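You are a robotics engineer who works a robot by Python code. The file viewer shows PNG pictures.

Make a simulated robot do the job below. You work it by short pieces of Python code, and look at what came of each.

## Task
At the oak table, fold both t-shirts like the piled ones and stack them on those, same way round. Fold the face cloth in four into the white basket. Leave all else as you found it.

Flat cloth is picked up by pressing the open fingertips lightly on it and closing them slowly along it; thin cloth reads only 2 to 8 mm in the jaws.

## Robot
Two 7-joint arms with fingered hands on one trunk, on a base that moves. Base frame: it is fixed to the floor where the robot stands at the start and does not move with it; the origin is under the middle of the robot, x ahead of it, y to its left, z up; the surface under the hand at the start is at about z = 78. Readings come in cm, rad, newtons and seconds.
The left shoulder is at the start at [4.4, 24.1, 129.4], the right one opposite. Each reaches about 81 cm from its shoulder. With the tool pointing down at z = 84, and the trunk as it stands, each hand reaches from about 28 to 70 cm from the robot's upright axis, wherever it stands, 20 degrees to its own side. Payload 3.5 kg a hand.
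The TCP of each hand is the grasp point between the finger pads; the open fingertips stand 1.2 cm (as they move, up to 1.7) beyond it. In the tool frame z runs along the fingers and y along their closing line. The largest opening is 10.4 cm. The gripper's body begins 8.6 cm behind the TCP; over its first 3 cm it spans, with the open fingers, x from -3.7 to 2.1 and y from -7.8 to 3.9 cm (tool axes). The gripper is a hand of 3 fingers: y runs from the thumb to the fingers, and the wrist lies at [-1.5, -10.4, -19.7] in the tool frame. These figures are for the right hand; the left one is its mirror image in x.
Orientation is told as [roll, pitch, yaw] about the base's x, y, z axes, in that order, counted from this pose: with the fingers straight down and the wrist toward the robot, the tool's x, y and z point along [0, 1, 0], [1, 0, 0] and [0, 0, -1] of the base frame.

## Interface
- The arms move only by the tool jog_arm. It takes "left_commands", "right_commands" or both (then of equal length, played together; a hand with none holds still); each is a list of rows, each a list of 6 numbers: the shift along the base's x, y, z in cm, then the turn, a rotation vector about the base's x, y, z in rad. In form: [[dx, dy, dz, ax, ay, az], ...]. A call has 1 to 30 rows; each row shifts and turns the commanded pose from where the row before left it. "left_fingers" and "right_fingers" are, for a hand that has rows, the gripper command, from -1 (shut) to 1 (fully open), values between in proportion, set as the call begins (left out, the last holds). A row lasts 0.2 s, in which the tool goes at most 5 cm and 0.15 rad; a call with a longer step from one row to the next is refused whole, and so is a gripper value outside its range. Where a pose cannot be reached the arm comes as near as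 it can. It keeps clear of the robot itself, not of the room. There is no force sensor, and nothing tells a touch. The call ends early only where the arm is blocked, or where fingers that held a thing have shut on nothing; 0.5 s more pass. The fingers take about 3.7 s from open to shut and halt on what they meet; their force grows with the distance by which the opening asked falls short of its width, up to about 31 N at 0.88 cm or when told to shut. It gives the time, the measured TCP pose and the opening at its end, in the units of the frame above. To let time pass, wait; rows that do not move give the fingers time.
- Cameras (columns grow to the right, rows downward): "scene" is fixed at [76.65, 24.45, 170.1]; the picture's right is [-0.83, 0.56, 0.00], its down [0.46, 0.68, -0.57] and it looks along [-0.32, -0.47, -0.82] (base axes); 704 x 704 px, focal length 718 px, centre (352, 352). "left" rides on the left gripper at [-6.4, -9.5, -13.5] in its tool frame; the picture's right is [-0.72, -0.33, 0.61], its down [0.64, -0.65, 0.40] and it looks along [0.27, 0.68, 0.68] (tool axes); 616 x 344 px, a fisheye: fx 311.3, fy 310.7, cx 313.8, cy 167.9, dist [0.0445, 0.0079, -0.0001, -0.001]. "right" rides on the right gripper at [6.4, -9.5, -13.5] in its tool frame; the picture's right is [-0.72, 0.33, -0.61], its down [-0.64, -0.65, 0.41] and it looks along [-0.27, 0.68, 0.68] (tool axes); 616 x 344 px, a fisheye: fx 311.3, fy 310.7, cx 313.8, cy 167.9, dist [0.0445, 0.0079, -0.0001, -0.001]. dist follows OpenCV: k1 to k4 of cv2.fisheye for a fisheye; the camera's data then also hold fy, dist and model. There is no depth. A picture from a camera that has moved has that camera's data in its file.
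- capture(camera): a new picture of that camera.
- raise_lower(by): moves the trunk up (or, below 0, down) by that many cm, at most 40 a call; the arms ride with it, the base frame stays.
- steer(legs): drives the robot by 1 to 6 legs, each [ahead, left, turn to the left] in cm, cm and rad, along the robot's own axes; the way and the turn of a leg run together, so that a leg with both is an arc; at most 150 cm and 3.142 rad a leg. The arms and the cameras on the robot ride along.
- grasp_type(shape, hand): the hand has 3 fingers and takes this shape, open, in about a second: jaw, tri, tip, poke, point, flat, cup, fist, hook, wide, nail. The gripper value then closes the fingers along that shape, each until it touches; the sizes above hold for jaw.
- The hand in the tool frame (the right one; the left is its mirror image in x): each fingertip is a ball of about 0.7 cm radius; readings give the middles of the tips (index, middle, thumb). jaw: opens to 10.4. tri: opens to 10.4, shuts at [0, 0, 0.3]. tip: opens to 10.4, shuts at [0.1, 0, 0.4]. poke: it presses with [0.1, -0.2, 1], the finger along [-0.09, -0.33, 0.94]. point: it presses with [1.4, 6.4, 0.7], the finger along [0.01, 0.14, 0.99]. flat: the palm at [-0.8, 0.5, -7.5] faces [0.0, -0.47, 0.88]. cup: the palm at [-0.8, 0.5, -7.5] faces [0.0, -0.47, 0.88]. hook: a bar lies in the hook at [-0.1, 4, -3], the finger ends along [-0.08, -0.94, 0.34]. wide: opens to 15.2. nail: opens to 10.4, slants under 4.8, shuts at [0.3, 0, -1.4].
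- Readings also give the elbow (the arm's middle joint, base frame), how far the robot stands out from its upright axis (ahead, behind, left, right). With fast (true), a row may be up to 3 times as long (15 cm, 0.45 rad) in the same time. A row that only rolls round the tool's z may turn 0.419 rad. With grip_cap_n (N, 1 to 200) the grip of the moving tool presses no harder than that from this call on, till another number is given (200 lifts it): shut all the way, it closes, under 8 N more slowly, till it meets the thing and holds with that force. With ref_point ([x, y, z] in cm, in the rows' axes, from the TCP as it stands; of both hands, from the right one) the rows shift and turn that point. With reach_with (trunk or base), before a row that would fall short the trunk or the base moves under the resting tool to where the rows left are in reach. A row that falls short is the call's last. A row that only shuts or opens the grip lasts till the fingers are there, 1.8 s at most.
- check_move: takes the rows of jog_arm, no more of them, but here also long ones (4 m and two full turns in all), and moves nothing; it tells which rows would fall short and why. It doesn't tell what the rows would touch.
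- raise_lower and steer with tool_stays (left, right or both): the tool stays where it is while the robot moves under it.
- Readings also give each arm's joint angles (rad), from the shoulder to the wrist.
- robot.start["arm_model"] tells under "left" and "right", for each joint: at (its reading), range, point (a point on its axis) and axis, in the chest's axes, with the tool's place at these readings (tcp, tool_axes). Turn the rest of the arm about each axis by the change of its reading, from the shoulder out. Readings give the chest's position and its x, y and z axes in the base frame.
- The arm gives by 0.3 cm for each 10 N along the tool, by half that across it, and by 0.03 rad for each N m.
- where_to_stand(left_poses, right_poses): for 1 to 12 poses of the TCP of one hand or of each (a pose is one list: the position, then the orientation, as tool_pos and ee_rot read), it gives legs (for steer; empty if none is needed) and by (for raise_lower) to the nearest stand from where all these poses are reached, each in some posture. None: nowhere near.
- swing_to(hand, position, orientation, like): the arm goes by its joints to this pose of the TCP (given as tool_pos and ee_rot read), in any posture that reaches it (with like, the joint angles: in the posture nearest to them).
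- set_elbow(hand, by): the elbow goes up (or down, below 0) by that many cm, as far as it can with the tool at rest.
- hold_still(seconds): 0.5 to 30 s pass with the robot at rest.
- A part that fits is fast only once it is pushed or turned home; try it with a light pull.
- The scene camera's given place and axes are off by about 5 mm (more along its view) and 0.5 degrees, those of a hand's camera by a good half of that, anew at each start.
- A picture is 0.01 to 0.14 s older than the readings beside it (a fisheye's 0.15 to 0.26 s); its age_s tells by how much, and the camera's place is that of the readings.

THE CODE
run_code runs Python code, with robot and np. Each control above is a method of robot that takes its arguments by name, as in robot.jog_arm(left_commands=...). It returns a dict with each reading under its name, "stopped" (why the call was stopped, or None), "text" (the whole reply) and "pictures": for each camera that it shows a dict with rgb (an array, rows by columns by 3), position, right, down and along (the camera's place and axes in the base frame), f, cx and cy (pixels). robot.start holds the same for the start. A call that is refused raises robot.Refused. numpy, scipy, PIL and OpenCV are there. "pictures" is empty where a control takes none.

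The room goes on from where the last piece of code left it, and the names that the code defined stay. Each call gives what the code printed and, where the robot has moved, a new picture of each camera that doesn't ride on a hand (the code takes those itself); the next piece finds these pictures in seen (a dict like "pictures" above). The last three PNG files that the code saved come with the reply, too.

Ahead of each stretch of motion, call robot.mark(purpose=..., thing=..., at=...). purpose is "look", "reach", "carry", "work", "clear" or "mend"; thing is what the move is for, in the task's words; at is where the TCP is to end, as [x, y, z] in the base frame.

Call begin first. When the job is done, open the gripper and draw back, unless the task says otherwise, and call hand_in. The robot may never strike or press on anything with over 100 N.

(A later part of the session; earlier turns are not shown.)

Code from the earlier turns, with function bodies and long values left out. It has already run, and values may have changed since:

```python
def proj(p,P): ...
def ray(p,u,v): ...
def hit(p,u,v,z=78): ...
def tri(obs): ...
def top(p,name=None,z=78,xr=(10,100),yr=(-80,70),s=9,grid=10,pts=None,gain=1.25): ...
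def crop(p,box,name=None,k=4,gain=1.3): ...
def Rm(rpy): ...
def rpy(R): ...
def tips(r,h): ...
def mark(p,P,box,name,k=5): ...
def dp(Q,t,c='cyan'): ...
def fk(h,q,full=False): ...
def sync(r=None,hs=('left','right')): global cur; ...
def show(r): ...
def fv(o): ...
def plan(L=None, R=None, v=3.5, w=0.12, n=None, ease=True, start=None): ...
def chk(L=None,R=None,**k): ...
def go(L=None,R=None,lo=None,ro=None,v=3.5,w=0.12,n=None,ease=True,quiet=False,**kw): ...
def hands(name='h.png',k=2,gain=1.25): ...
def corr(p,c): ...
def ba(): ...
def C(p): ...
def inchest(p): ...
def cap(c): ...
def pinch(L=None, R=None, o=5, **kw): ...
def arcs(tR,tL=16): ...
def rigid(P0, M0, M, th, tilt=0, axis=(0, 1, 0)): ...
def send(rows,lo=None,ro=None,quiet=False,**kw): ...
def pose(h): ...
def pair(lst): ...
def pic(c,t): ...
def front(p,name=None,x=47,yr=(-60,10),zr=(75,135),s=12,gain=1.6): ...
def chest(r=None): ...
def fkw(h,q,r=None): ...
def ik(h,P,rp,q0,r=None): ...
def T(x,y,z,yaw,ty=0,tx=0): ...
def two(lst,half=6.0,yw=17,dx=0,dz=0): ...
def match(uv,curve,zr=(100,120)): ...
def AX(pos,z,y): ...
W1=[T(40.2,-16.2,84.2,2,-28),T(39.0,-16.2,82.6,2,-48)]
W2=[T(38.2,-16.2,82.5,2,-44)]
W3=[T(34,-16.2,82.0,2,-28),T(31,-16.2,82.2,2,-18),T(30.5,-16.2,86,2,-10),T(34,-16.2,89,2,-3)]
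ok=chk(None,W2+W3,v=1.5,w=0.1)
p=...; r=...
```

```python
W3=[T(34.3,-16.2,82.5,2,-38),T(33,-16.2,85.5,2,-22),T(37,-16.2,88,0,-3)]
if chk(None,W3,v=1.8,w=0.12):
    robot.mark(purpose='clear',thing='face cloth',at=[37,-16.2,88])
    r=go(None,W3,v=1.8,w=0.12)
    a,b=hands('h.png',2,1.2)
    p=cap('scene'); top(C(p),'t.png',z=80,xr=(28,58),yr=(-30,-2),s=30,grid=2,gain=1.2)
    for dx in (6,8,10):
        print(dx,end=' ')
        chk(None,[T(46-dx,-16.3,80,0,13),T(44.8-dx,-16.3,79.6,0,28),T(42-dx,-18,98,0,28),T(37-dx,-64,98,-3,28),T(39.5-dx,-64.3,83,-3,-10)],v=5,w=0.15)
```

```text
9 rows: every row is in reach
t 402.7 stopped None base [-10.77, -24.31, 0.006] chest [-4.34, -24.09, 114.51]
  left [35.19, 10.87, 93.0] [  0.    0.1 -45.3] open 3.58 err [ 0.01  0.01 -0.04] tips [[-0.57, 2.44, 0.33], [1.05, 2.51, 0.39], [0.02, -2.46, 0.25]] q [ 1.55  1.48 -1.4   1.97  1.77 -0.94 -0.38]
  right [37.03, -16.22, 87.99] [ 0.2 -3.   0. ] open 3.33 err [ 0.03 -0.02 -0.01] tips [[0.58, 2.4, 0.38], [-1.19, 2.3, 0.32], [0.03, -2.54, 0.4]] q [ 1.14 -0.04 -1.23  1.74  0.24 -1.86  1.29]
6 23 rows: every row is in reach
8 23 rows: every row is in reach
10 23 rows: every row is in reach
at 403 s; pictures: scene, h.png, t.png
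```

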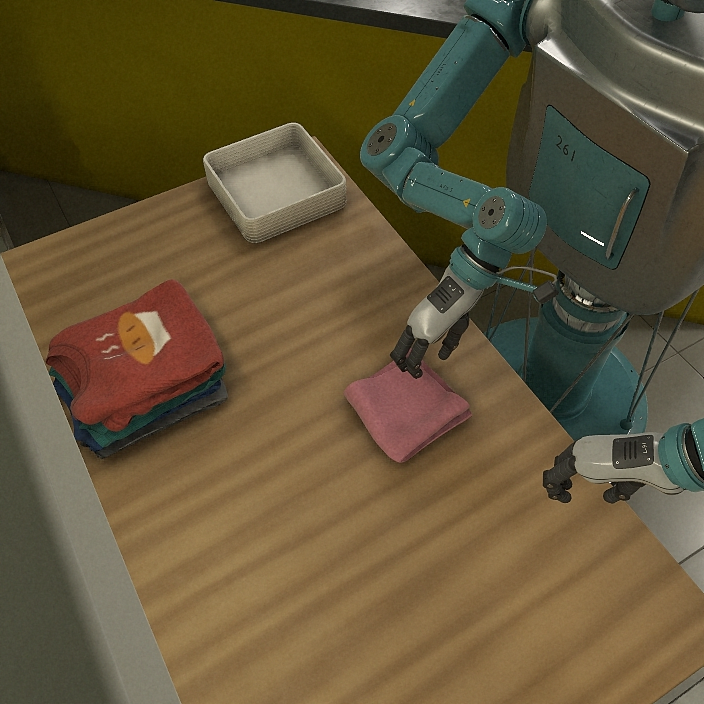

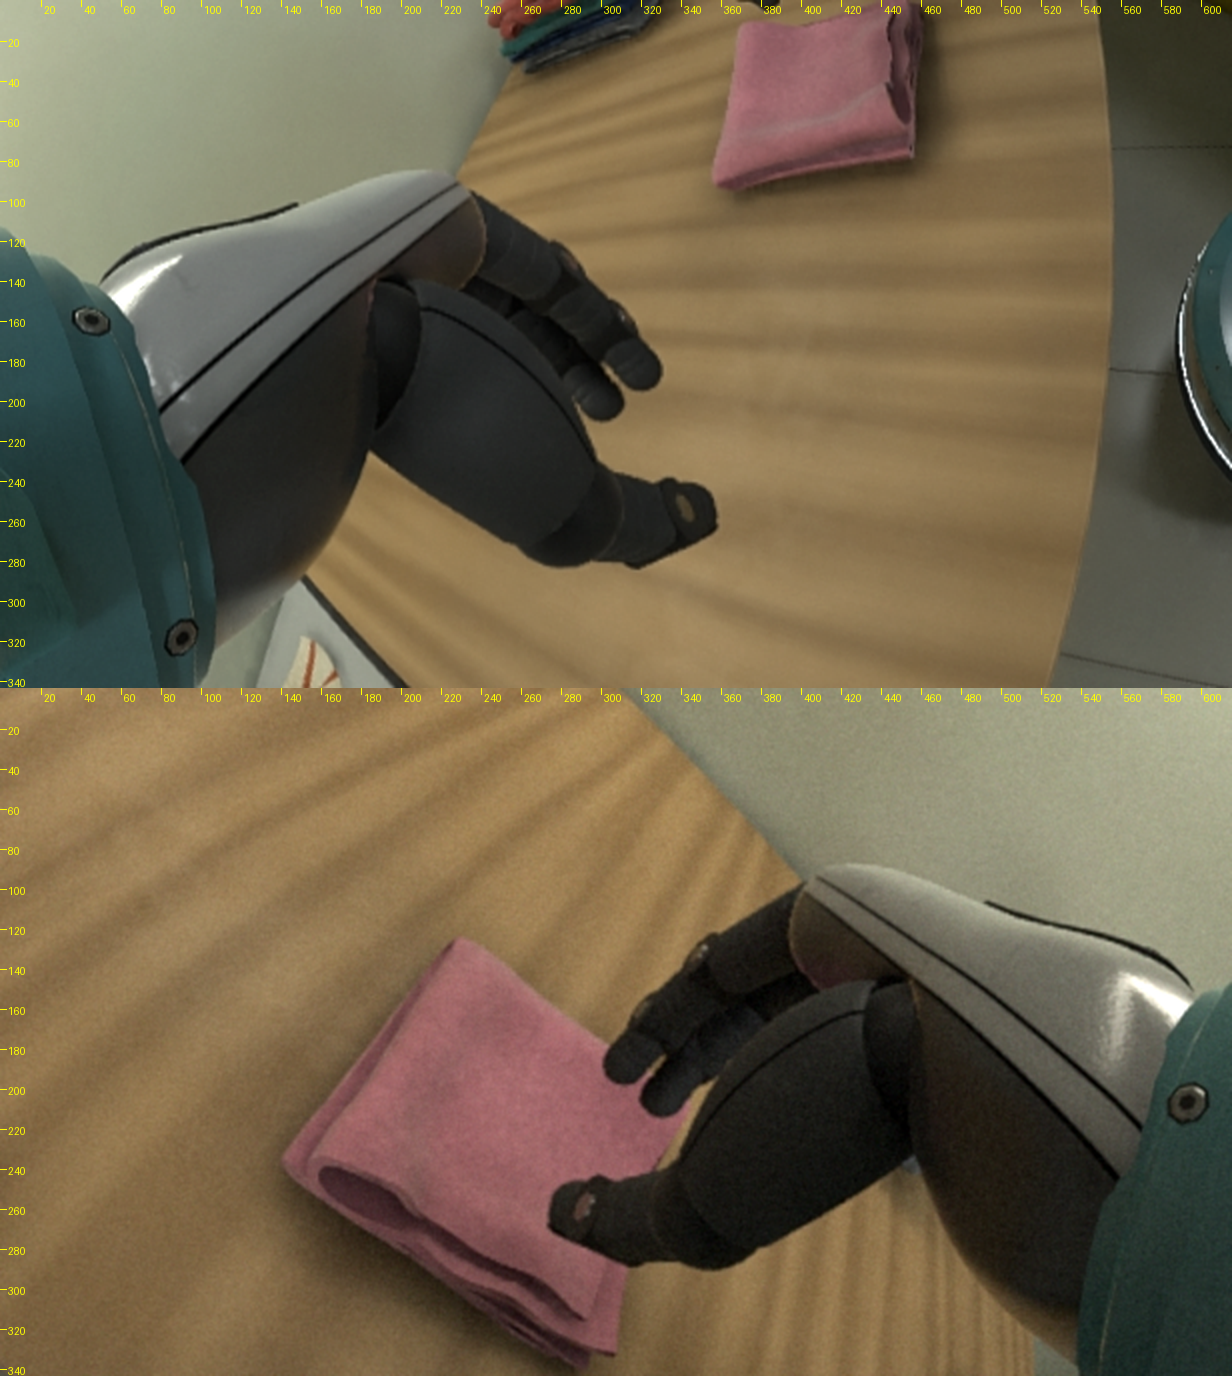

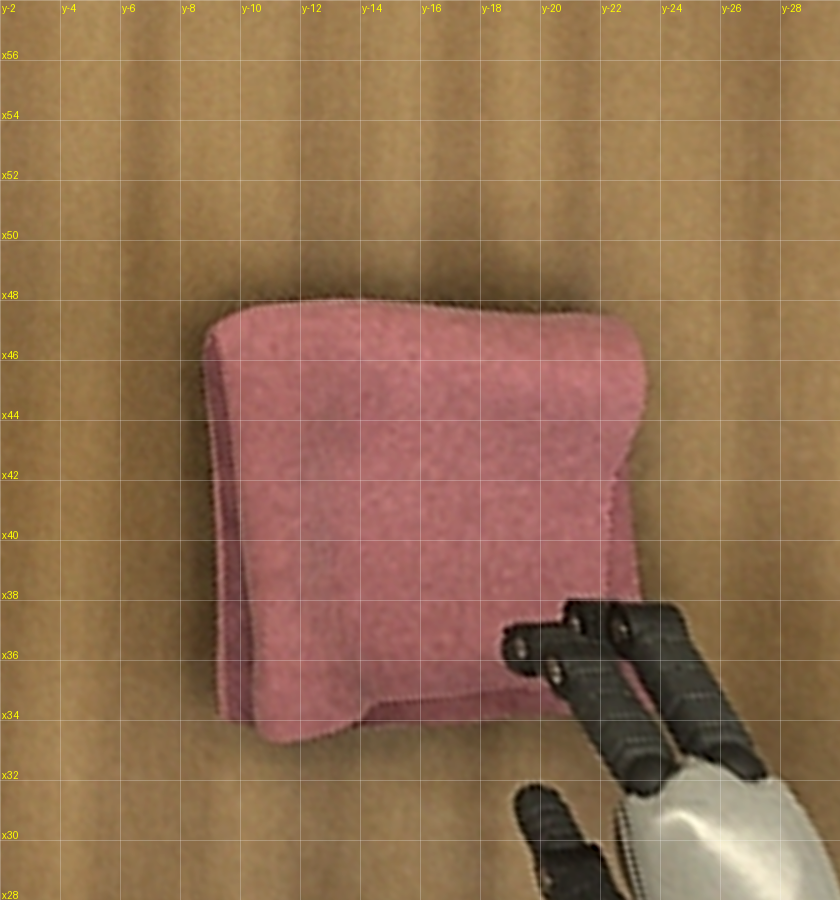

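```python
top(C(p),'t.png',z=86.5,xr=(20,50),yr=(-79,-49),s=30,grid=2,gain=1.2)
robot.mark(purpose='reach',thing='face cloth',at=[45.8,-16.3,80])
r=robot.steer(legs=[[8,0,0]]); sync(r); show(r)
a,b=hands('h.png',2,1.2)
p=cap('scene')
top(C(b),'t2.png',z=79.5,xr=(28,58),yr=(-30,-2),s=30,grid=2,gain=1.2)
```

```text
t 404.2 stopped None base [-3.22, -24.18, 0.006] chest [3.39, -24.08, 114.53]
  left [42.94, 10.88, 93.05] [  0.    0.1 -45.3] open 3.58 err [0. 0. 0.] tips [[-0.57, 2.44, 0.33], [1.05, 2.51, 0.39], [0.02, -2.46, 0.25]] q [ 1.55  1.48 -1.4   1.97  1.77 -0.94 -0.38]
  right [44.77, -16.14, 88.01] [ 0.3 -3.1  0.1] open 3.33 err [0. 0. 0.] tips [[0.58, 2.4, 0.38], [-1.19, 2.3, 0.32], [0.03, -2.54, 0.4]] q [ 1.14 -0.04 -1.23  1.74  0.24 -1.86  1.29]
at 404 s; pictures: scene, t.png, h.png, t2.png
```

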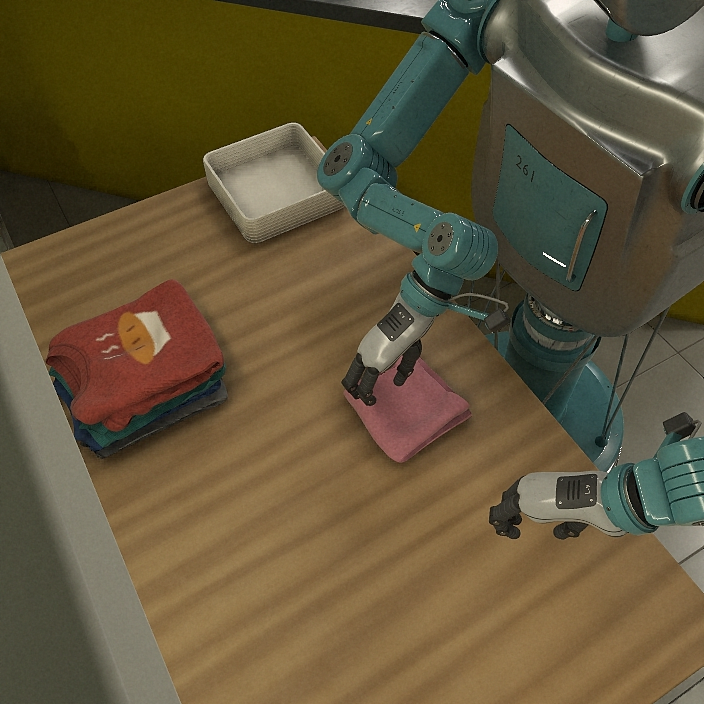

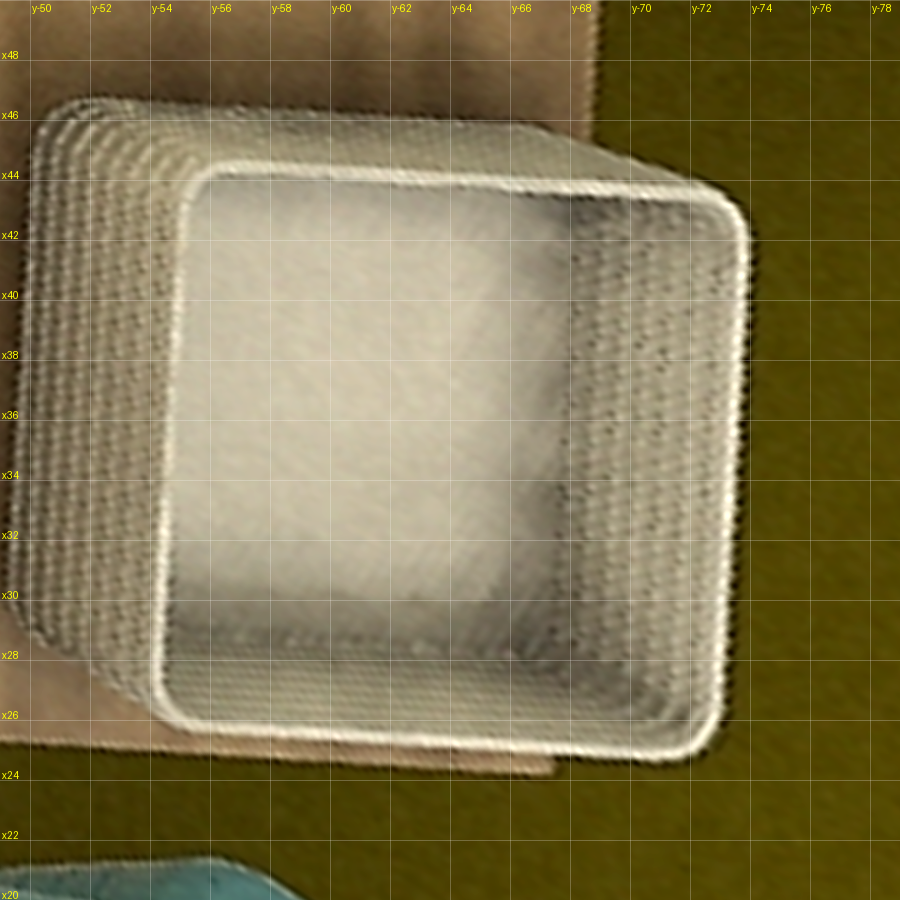

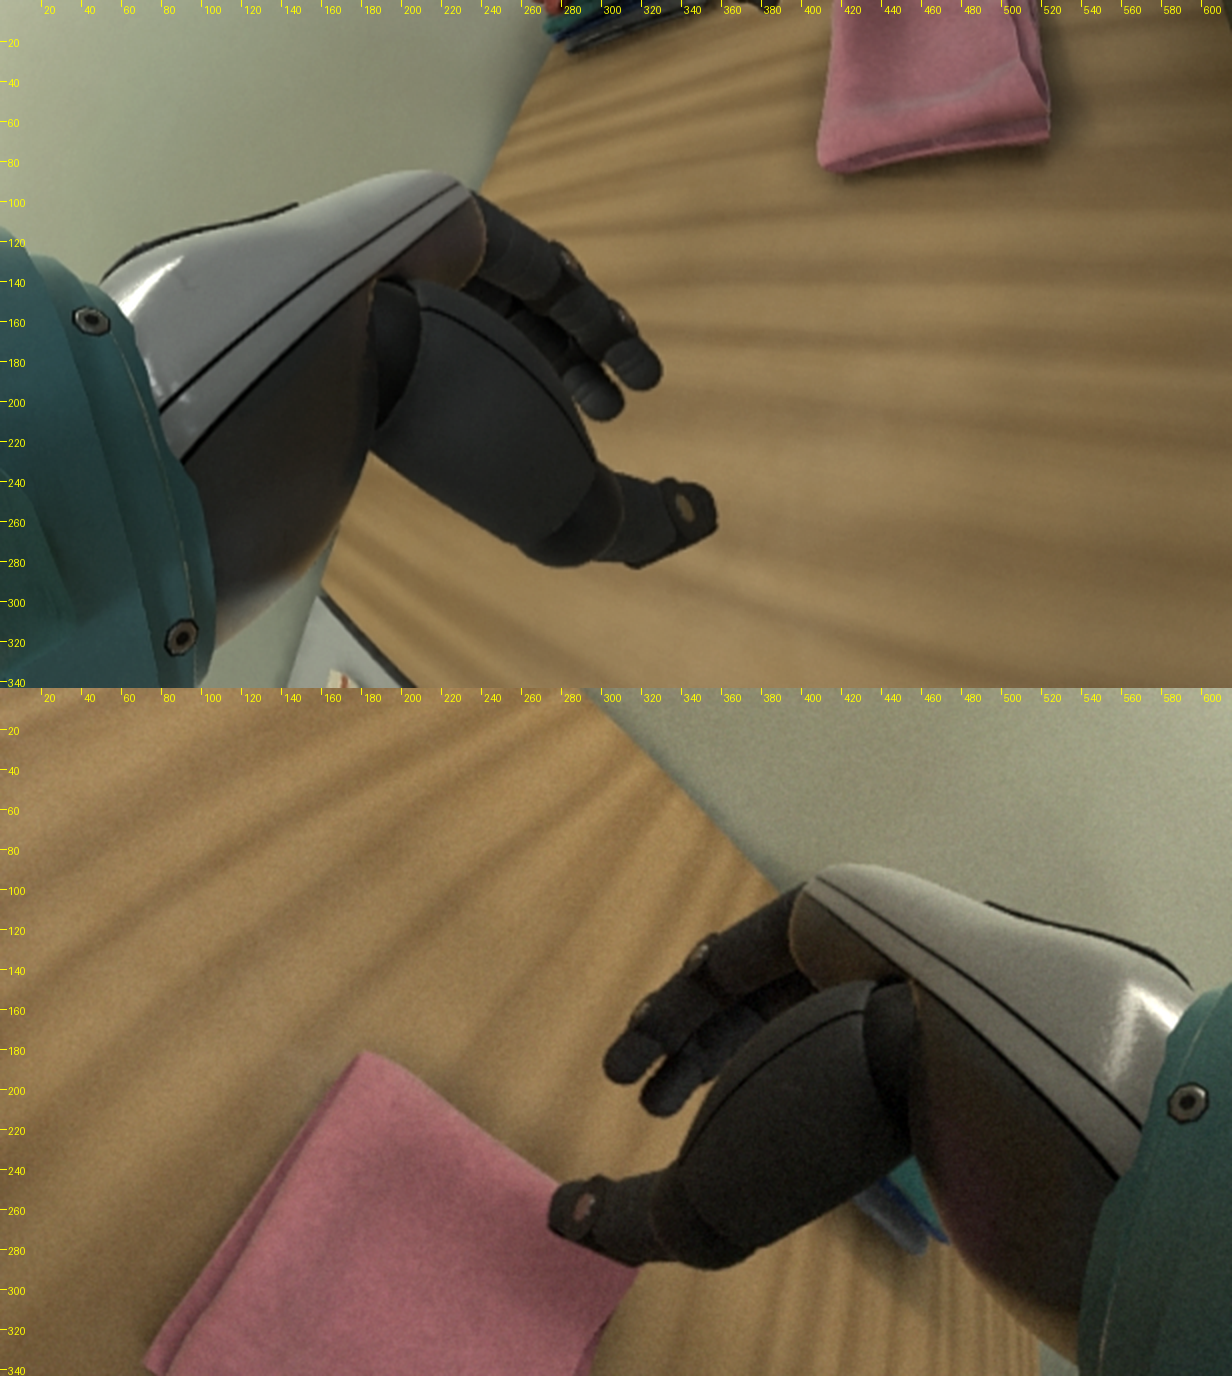

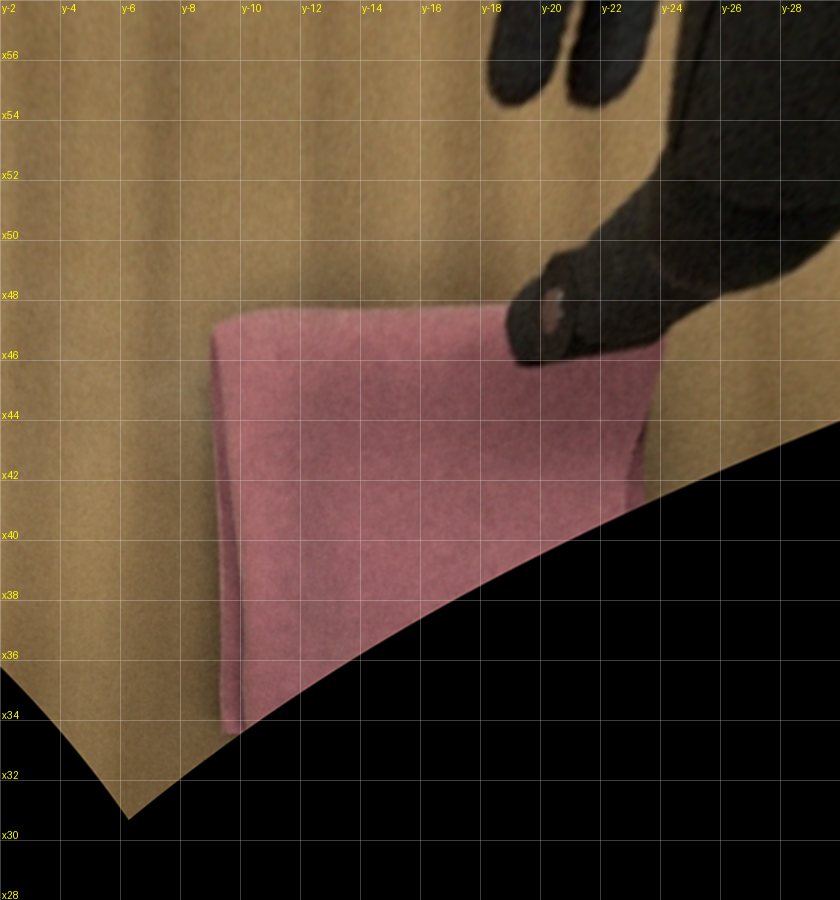

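```python
A=[T(45.9,-16.3,82.5,0,11),T(45.7,-16.3,79.97,0,13)]
B=[T(44.45,-16.3,79.62,0,28)]
if chk(None,A+B,v=1.5,w=0.1):
    r=go(None,A,ro=5.4,v=1.5,w=0.1)
    a,b=hands('h.png',2,1.2)
```

```text
10 rows: every row is in reach
t 405.9 stopped None base [-3.19, -24.18, 0.006] chest [3.46, -24.08, 114.51]
  left [43.0, 10.87, 93.03] [  0.    0.1 -45.3] open 3.58 err [ 0.06 -0.01 -0.02] tips [[-0.57, 2.44, 0.33], [1.05, 2.51, 0.39], [0.02, -2.46, 0.25]] q [ 1.55  1.48 -1.4   1.97  1.77 -0.94 -0.38]
  right [45.76, -16.3, 79.99] [ 0.1 13.1  0.1] open 5.09 err [0.06 0.   0.02] tips [[0.62, 3.41, 0.39], [-1.09, 3.42, 0.42], [0.02, -3.34, 0.29]] q [ 1.22 -0.03 -1.34  1.43  0.59 -1.61  1.32]
at 406 s; pictures: scene, h.png
```

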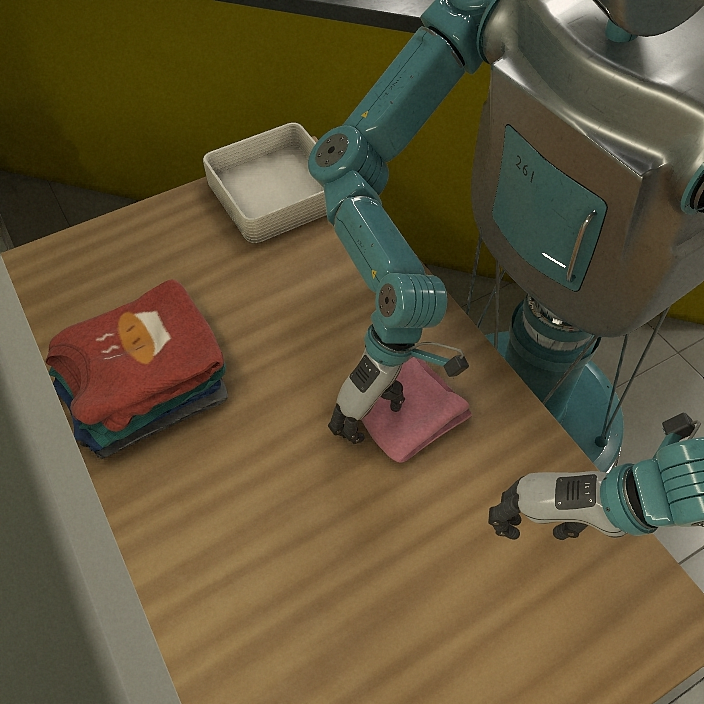

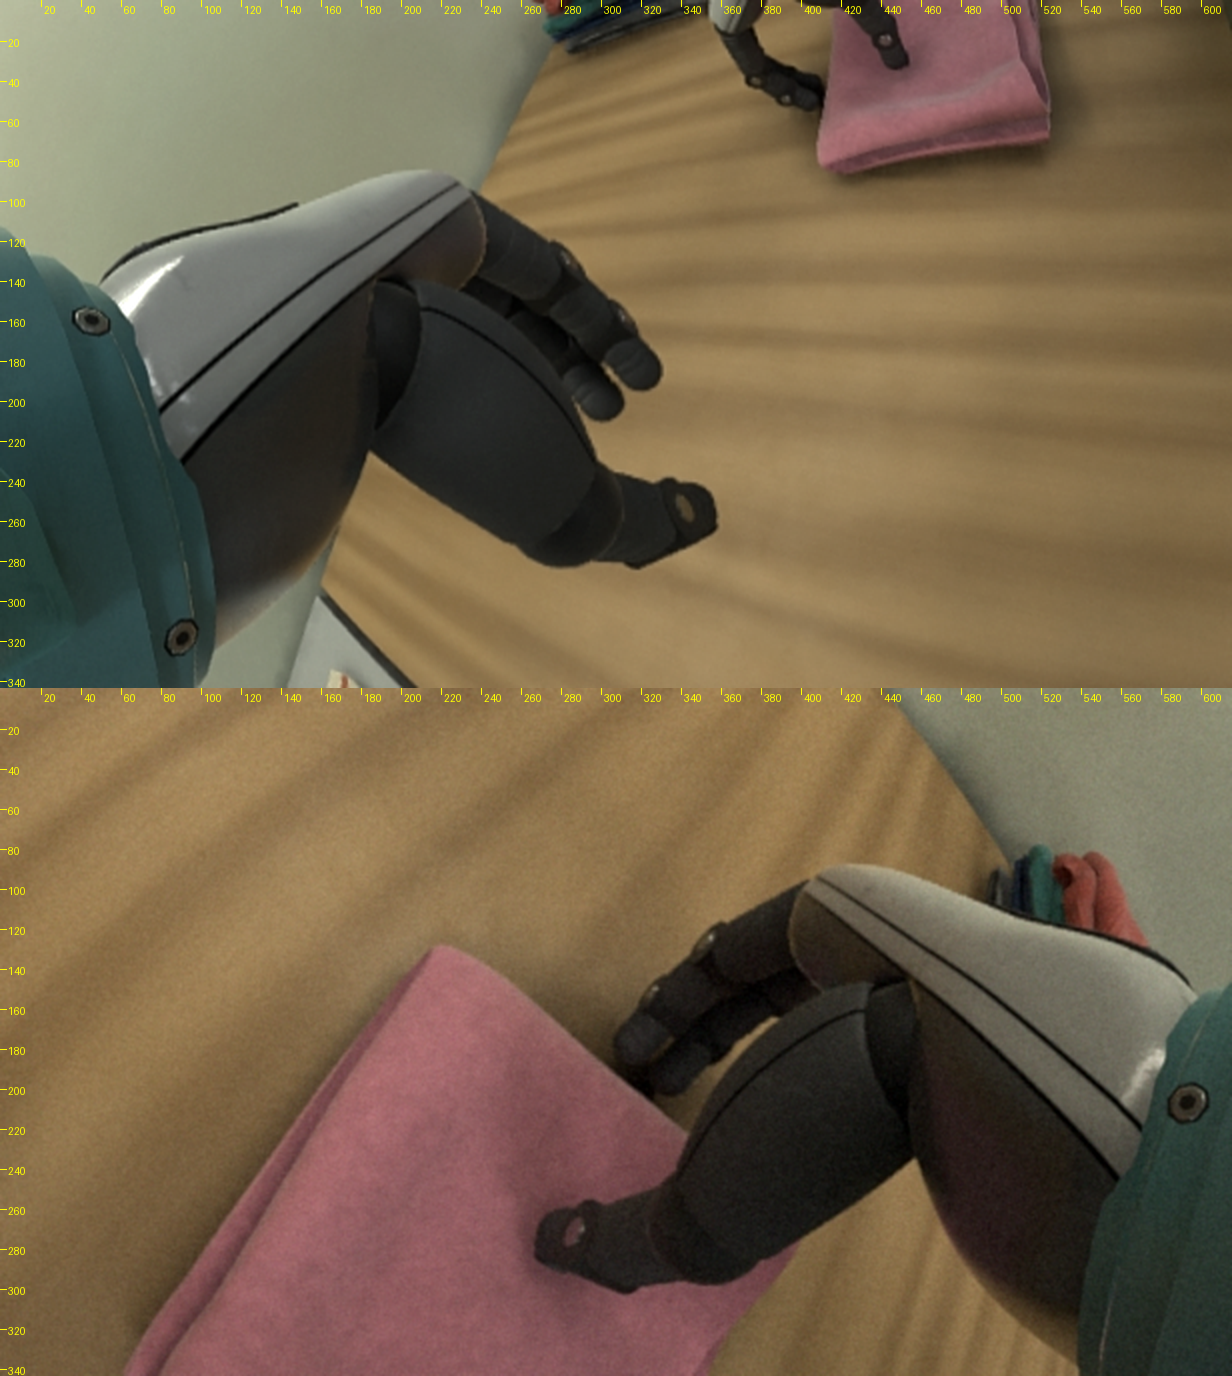

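```python
B=[T(44.4,-16.3,79.55,0,23)]
r=go(None,B,ro=0,n=10,ease=False)
a,b=hands('h.png',2,1.2)
p=cap('scene'); crop(p,(310,320,510,490),'s.png',5,1.2)
```

```text
t 408.4 stopped None base [-3.19, -24.18, 0.006] chest [3.4, -24.08, 114.62]
  left [42.98, 10.89, 93.06] [  0.    0.1 -45.3] open 3.58 err [0.04 0.01 0.01] tips [[-0.57, 2.44, 0.33], [1.05, 2.51, 0.39], [0.02, -2.46, 0.25]] q [ 1.55  1.48 -1.4   1.97  1.77 -0.94 -0.38]
  right [44.47, -16.3, 79.63] [-0.1 22.8  0. ] open 0.96 err [0.07 0.   0.08] tips [[0.65, 0.83, 0.51], [-1.09, 0.96, 0.46], [-0.13, -2.3, 0.41]] q [ 1.35 -0.03 -1.47  1.31  0.92 -1.52  1.33]
at 409 s; pictures: scene, h.png, s.png
```

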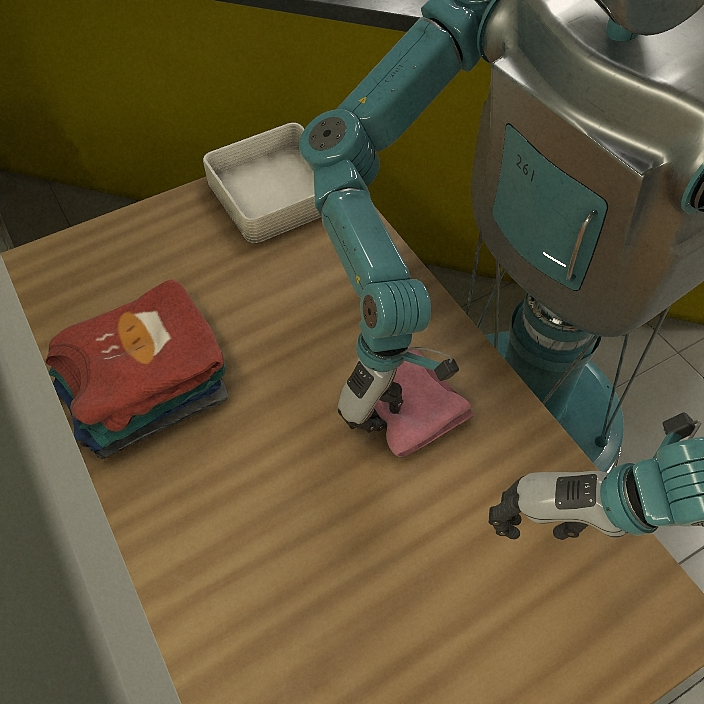

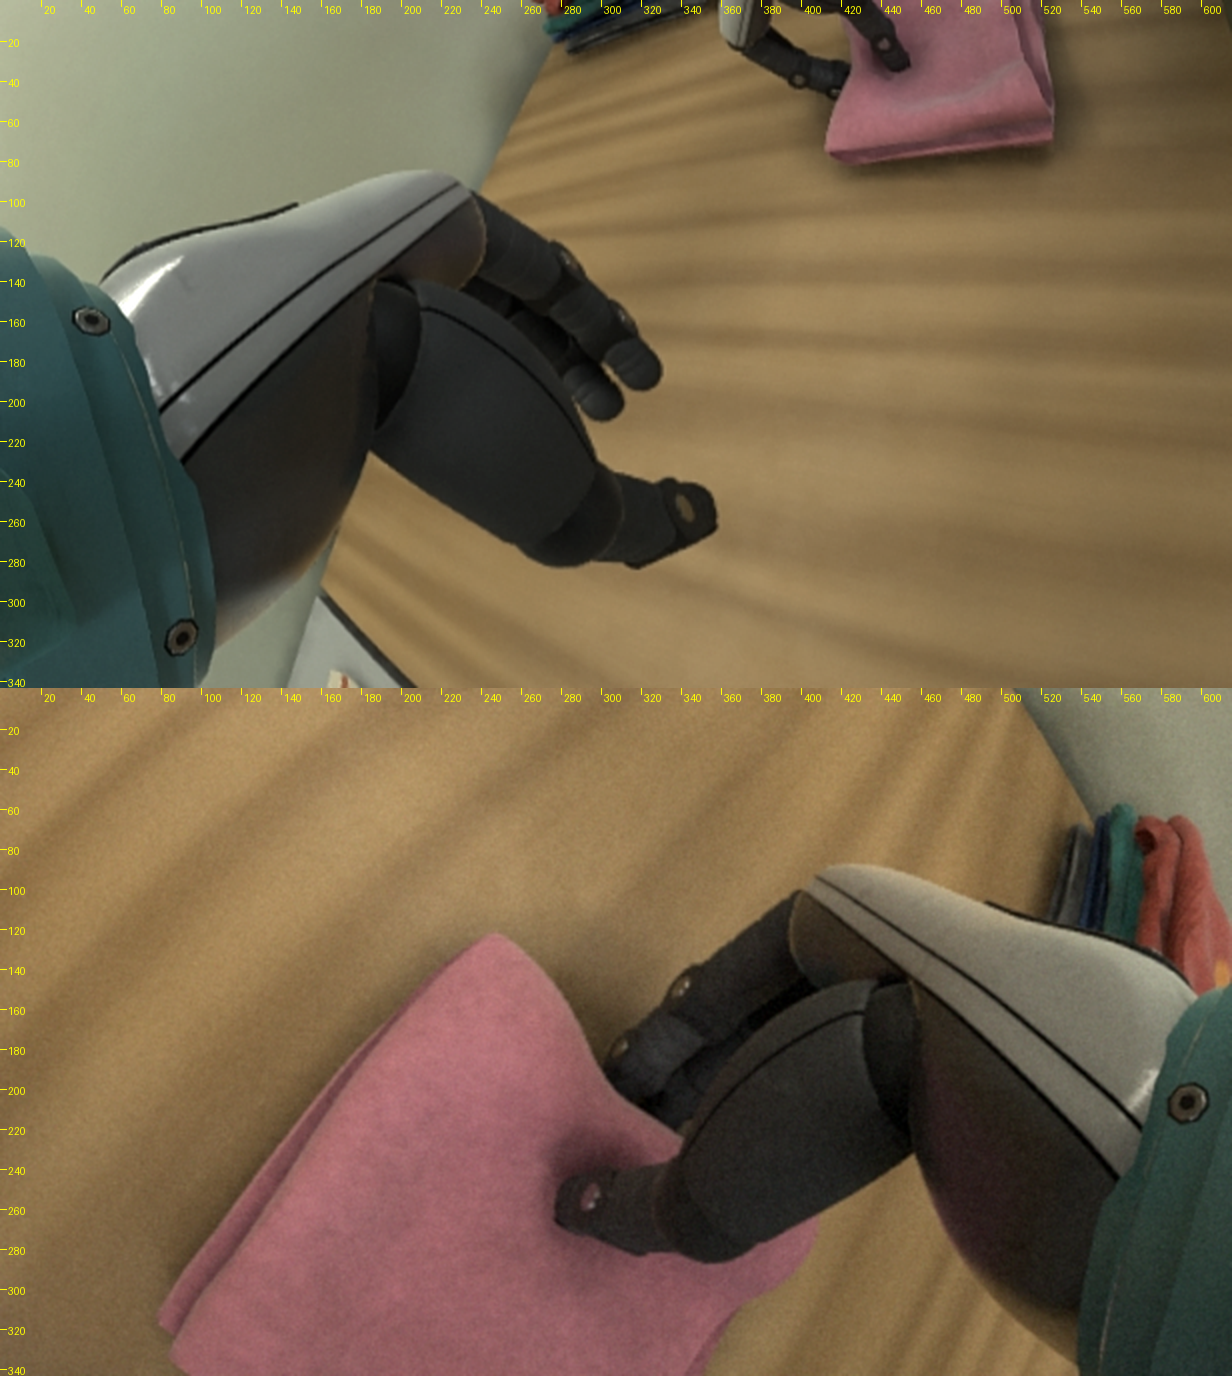

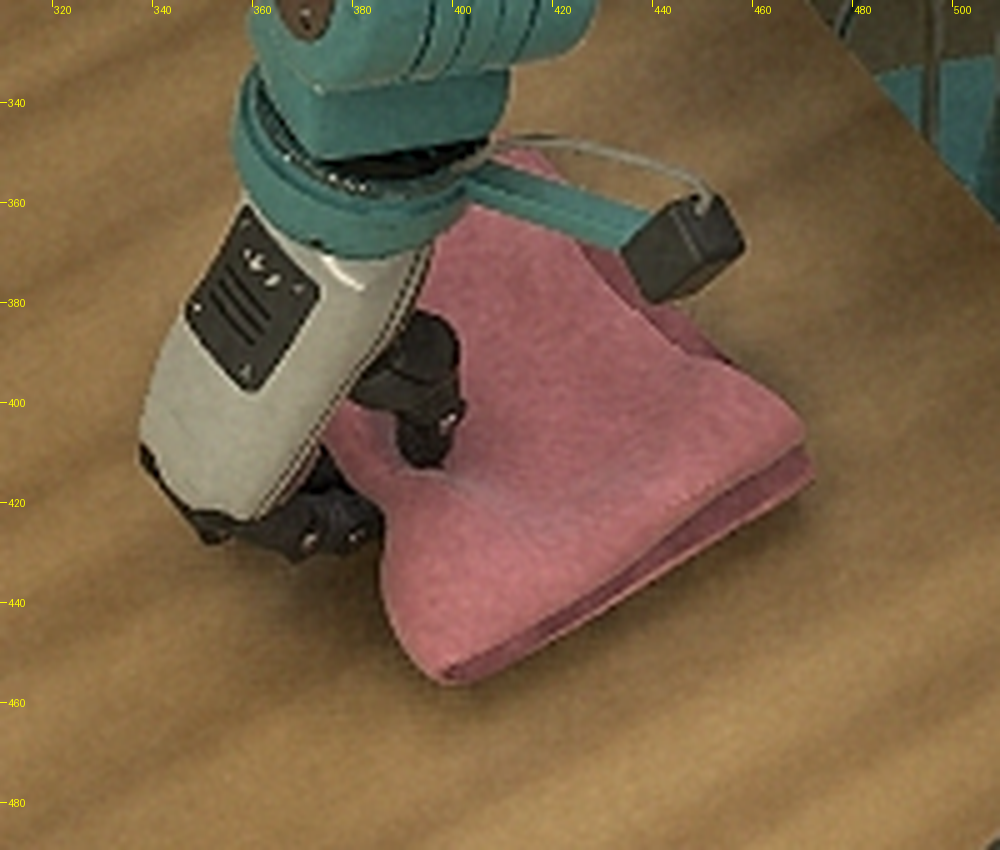

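```python
robot.mark(purpose='carry',thing='face cloth',at=[39,-64.2,82])
W=[T(43.8,-16.3,84,0,26),T(42,-18,92,0,28),T(40,-30,98.5,-1,28)]
if chk(None,W,v=2.2,w=0.1):
    r=go(None,W,v=2.2,w=0.1)
    a,b=hands('h.png',2,1.2)
    p=cap('scene'); crop(p,(200,150,480,430),'s.png',4,1.2)
```

```text
14 rows: every row is in reach
t 412.1 stopped None base [-3.19, -24.18, 0.006] chest [3.45, -24.08, 114.54]
  left [43.0, 10.89, 93.03] [  0.    0.1 -45.3] open 3.58 err [ 0.06  0.01 -0.02] tips [[-0.57, 2.44, 0.33], [1.05, 2.51, 0.39], [0.02, -2.46, 0.25]] q [ 1.55  1.48 -1.4   1.97  1.77 -0.94 -0.38]
  right [40.04, -30.05, 98.49] [-0.4 28.  -1. ] open 0.22 err [ 0.04 -0.05 -0.01] tips [[0.53, 0.43, 0.41], [-1.09, 0.55, 0.5], [0.11, -1.82, 0.47]] q [ 1.78  0.44 -1.38  1.88  1.49 -1.74  1.44]
at 413 s; pictures: scene, h.png, s.png
```

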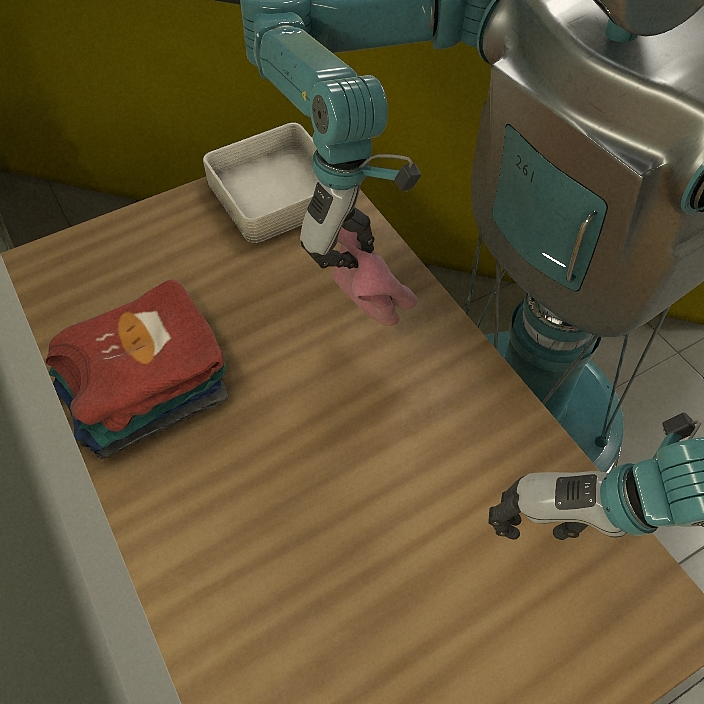

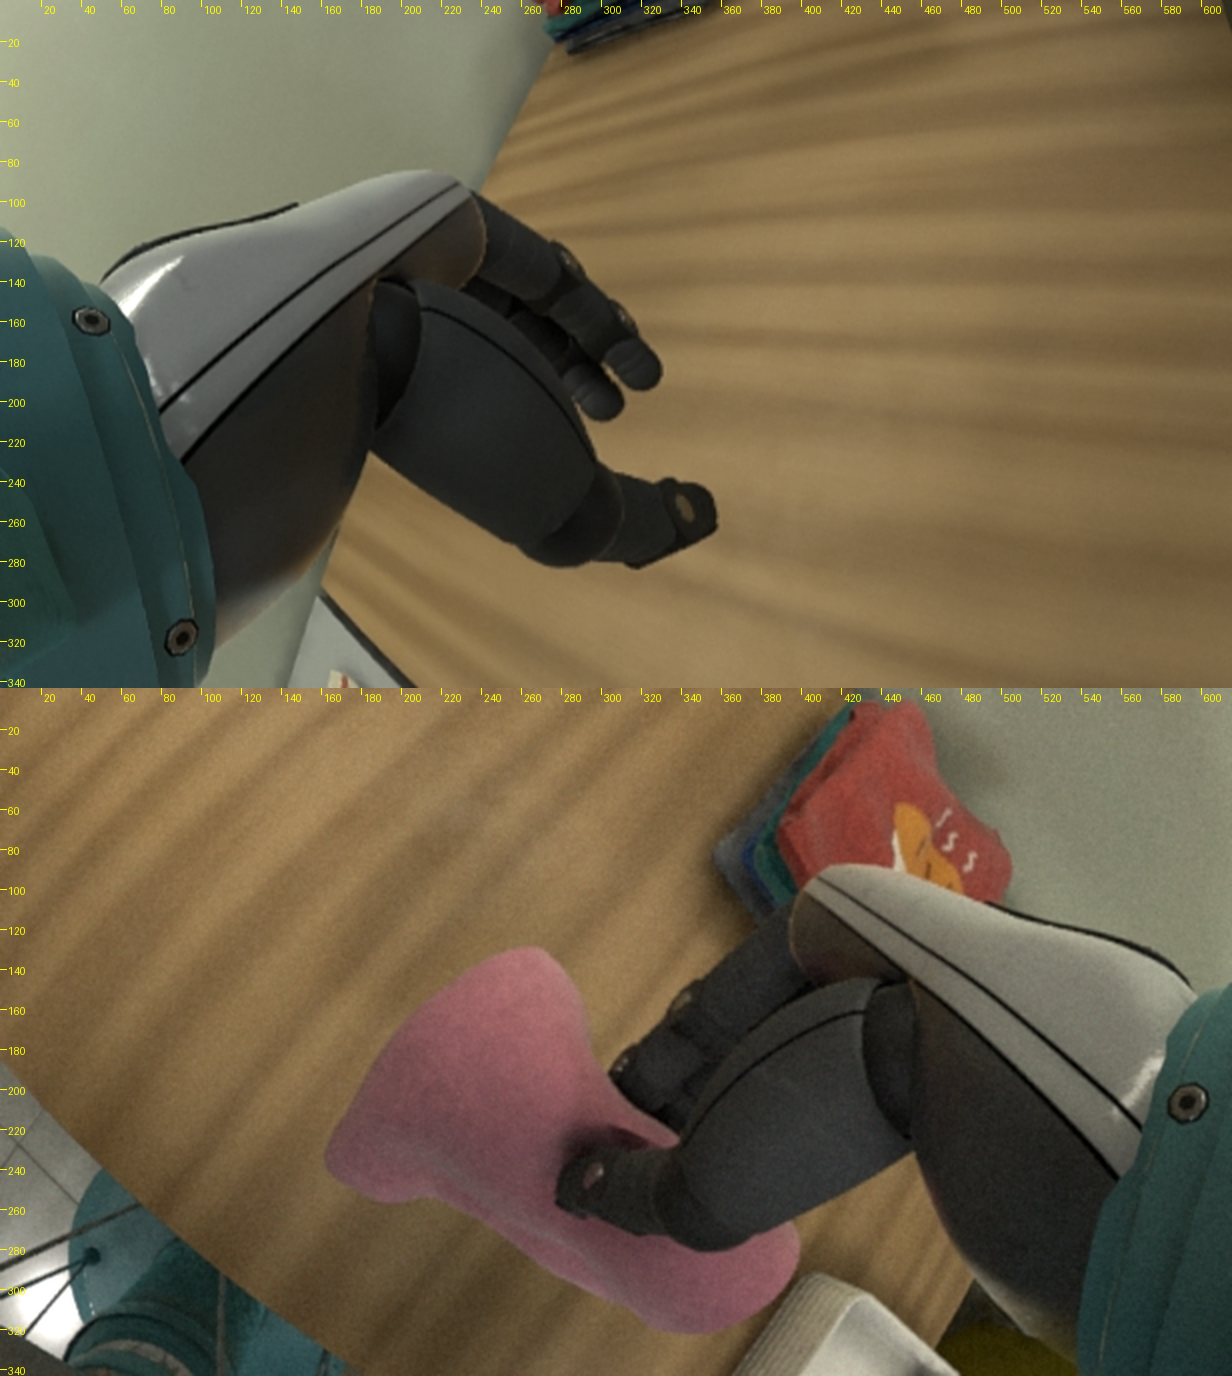

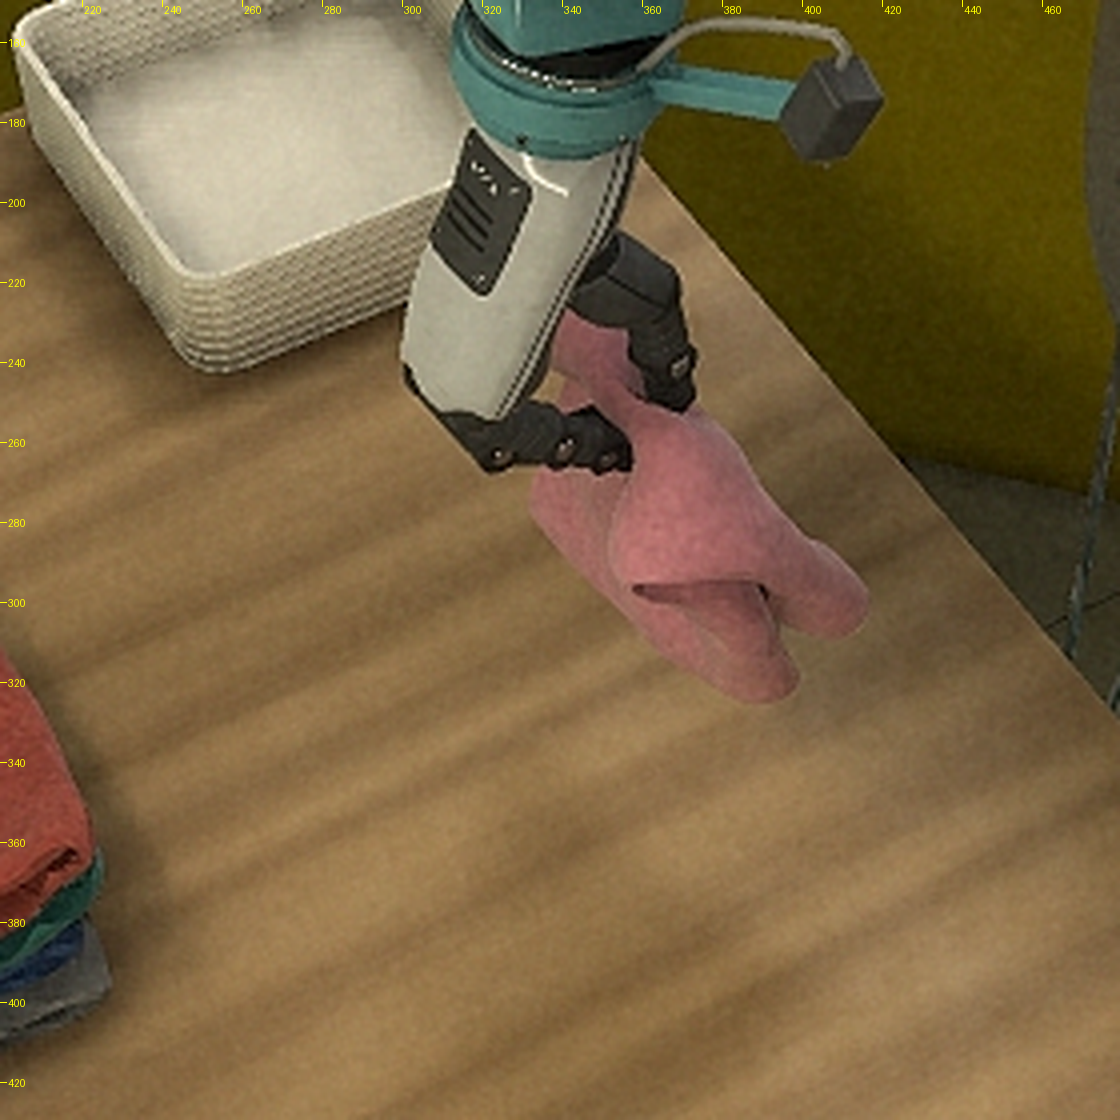

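```python
print('upper L',tri([(C(p),414,303),(C(b),163,237)]))
print('crease L',tri([(C(p),358,297),(C(b),262,130)]))
def ray_y(u,v,y):
    P0=hit(C(p),u,v,80);P1=hit(C(p),u,v,100)
    t=(y-P0[1])/(P1[1]-P0[1]); return (P0+t*(P1-P0)).round(1)
for y in(-23,-24,-25): print('lower L',ray_y(394,323,y))
for y in(-36,-37,-38): print('lower R',ray_y(332,276,y))
# basket rim seen by the hand camera too
print('basket corner',tri([(C(p),248,219),(C(b),428,300)]))
```

```text
upper L (array([ 33.49942387, -24.69869111,  89.34628332]), [array([ 1.6, -0.2]), array([ 2.7, -1.1])])
crease L (array([ 43.17984274, -24.99896589,  96.90294336]), [array([0.7, 0.3]), array([1.7, 0. ])])
lower L [ 38.6 -23.   90.1]
lower L [ 37.8 -24.   88.5]
lower L [ 37.  -25.   86.8]
lower R [ 40.5 -36.   88.8]
lower R [ 39.9 -37.   87.5]
lower R [ 39.3 -38.   86.2]
basket corner (array([ 43.56461112, -57.16213467,  84.68539247]), [array([0.2, 0.7]), array([0.6, 0.5])])
at 413 s; pictures: none, as the robot has not moved
```

```python
W=[T(37,-50,98.5,-2,28),T(33,-66.5,97,-3,28)]
if chk(None,W,v=3.0,w=0.1):
    r=go(None,W,v=3.0,w=0.1)
    a,b=hands('h.png',2,1.2)
    p=cap('scene'); crop(p,(160,40,400,280),'s.png',4,1.2)
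```

```text
14 rows: every row is in reach
t 418.7 stopped None base [-3.19, -24.18, 0.006] chest [3.44, -24.08, 114.57]
  left [43.0, 10.88, 93.03] [  0.    0.1 -45.3] open 3.58 err [ 0.06  0.   -0.02] tips [[-0.57, 2.44, 0.33], [1.05, 2.51, 0.39], [0.02, -2.46, 0.25]] q [ 1.55  1.48 -1.4   1.97  1.77 -0.94 -0.38]
  right [32.97, -66.56, 97.03] [-1.7 27.8 -3.6] open 0.22 err [-0.03 -0.06  0.03] tips [[0.53, 0.43, 0.41], [-1.09, 0.55, 0.5], [0.11, -1.82, 0.47]] q [ 1.61  1.6  -1.25  2.1   1.56 -1.6   0.55]
at 420 s; pictures: scene, h.png, s.png
```

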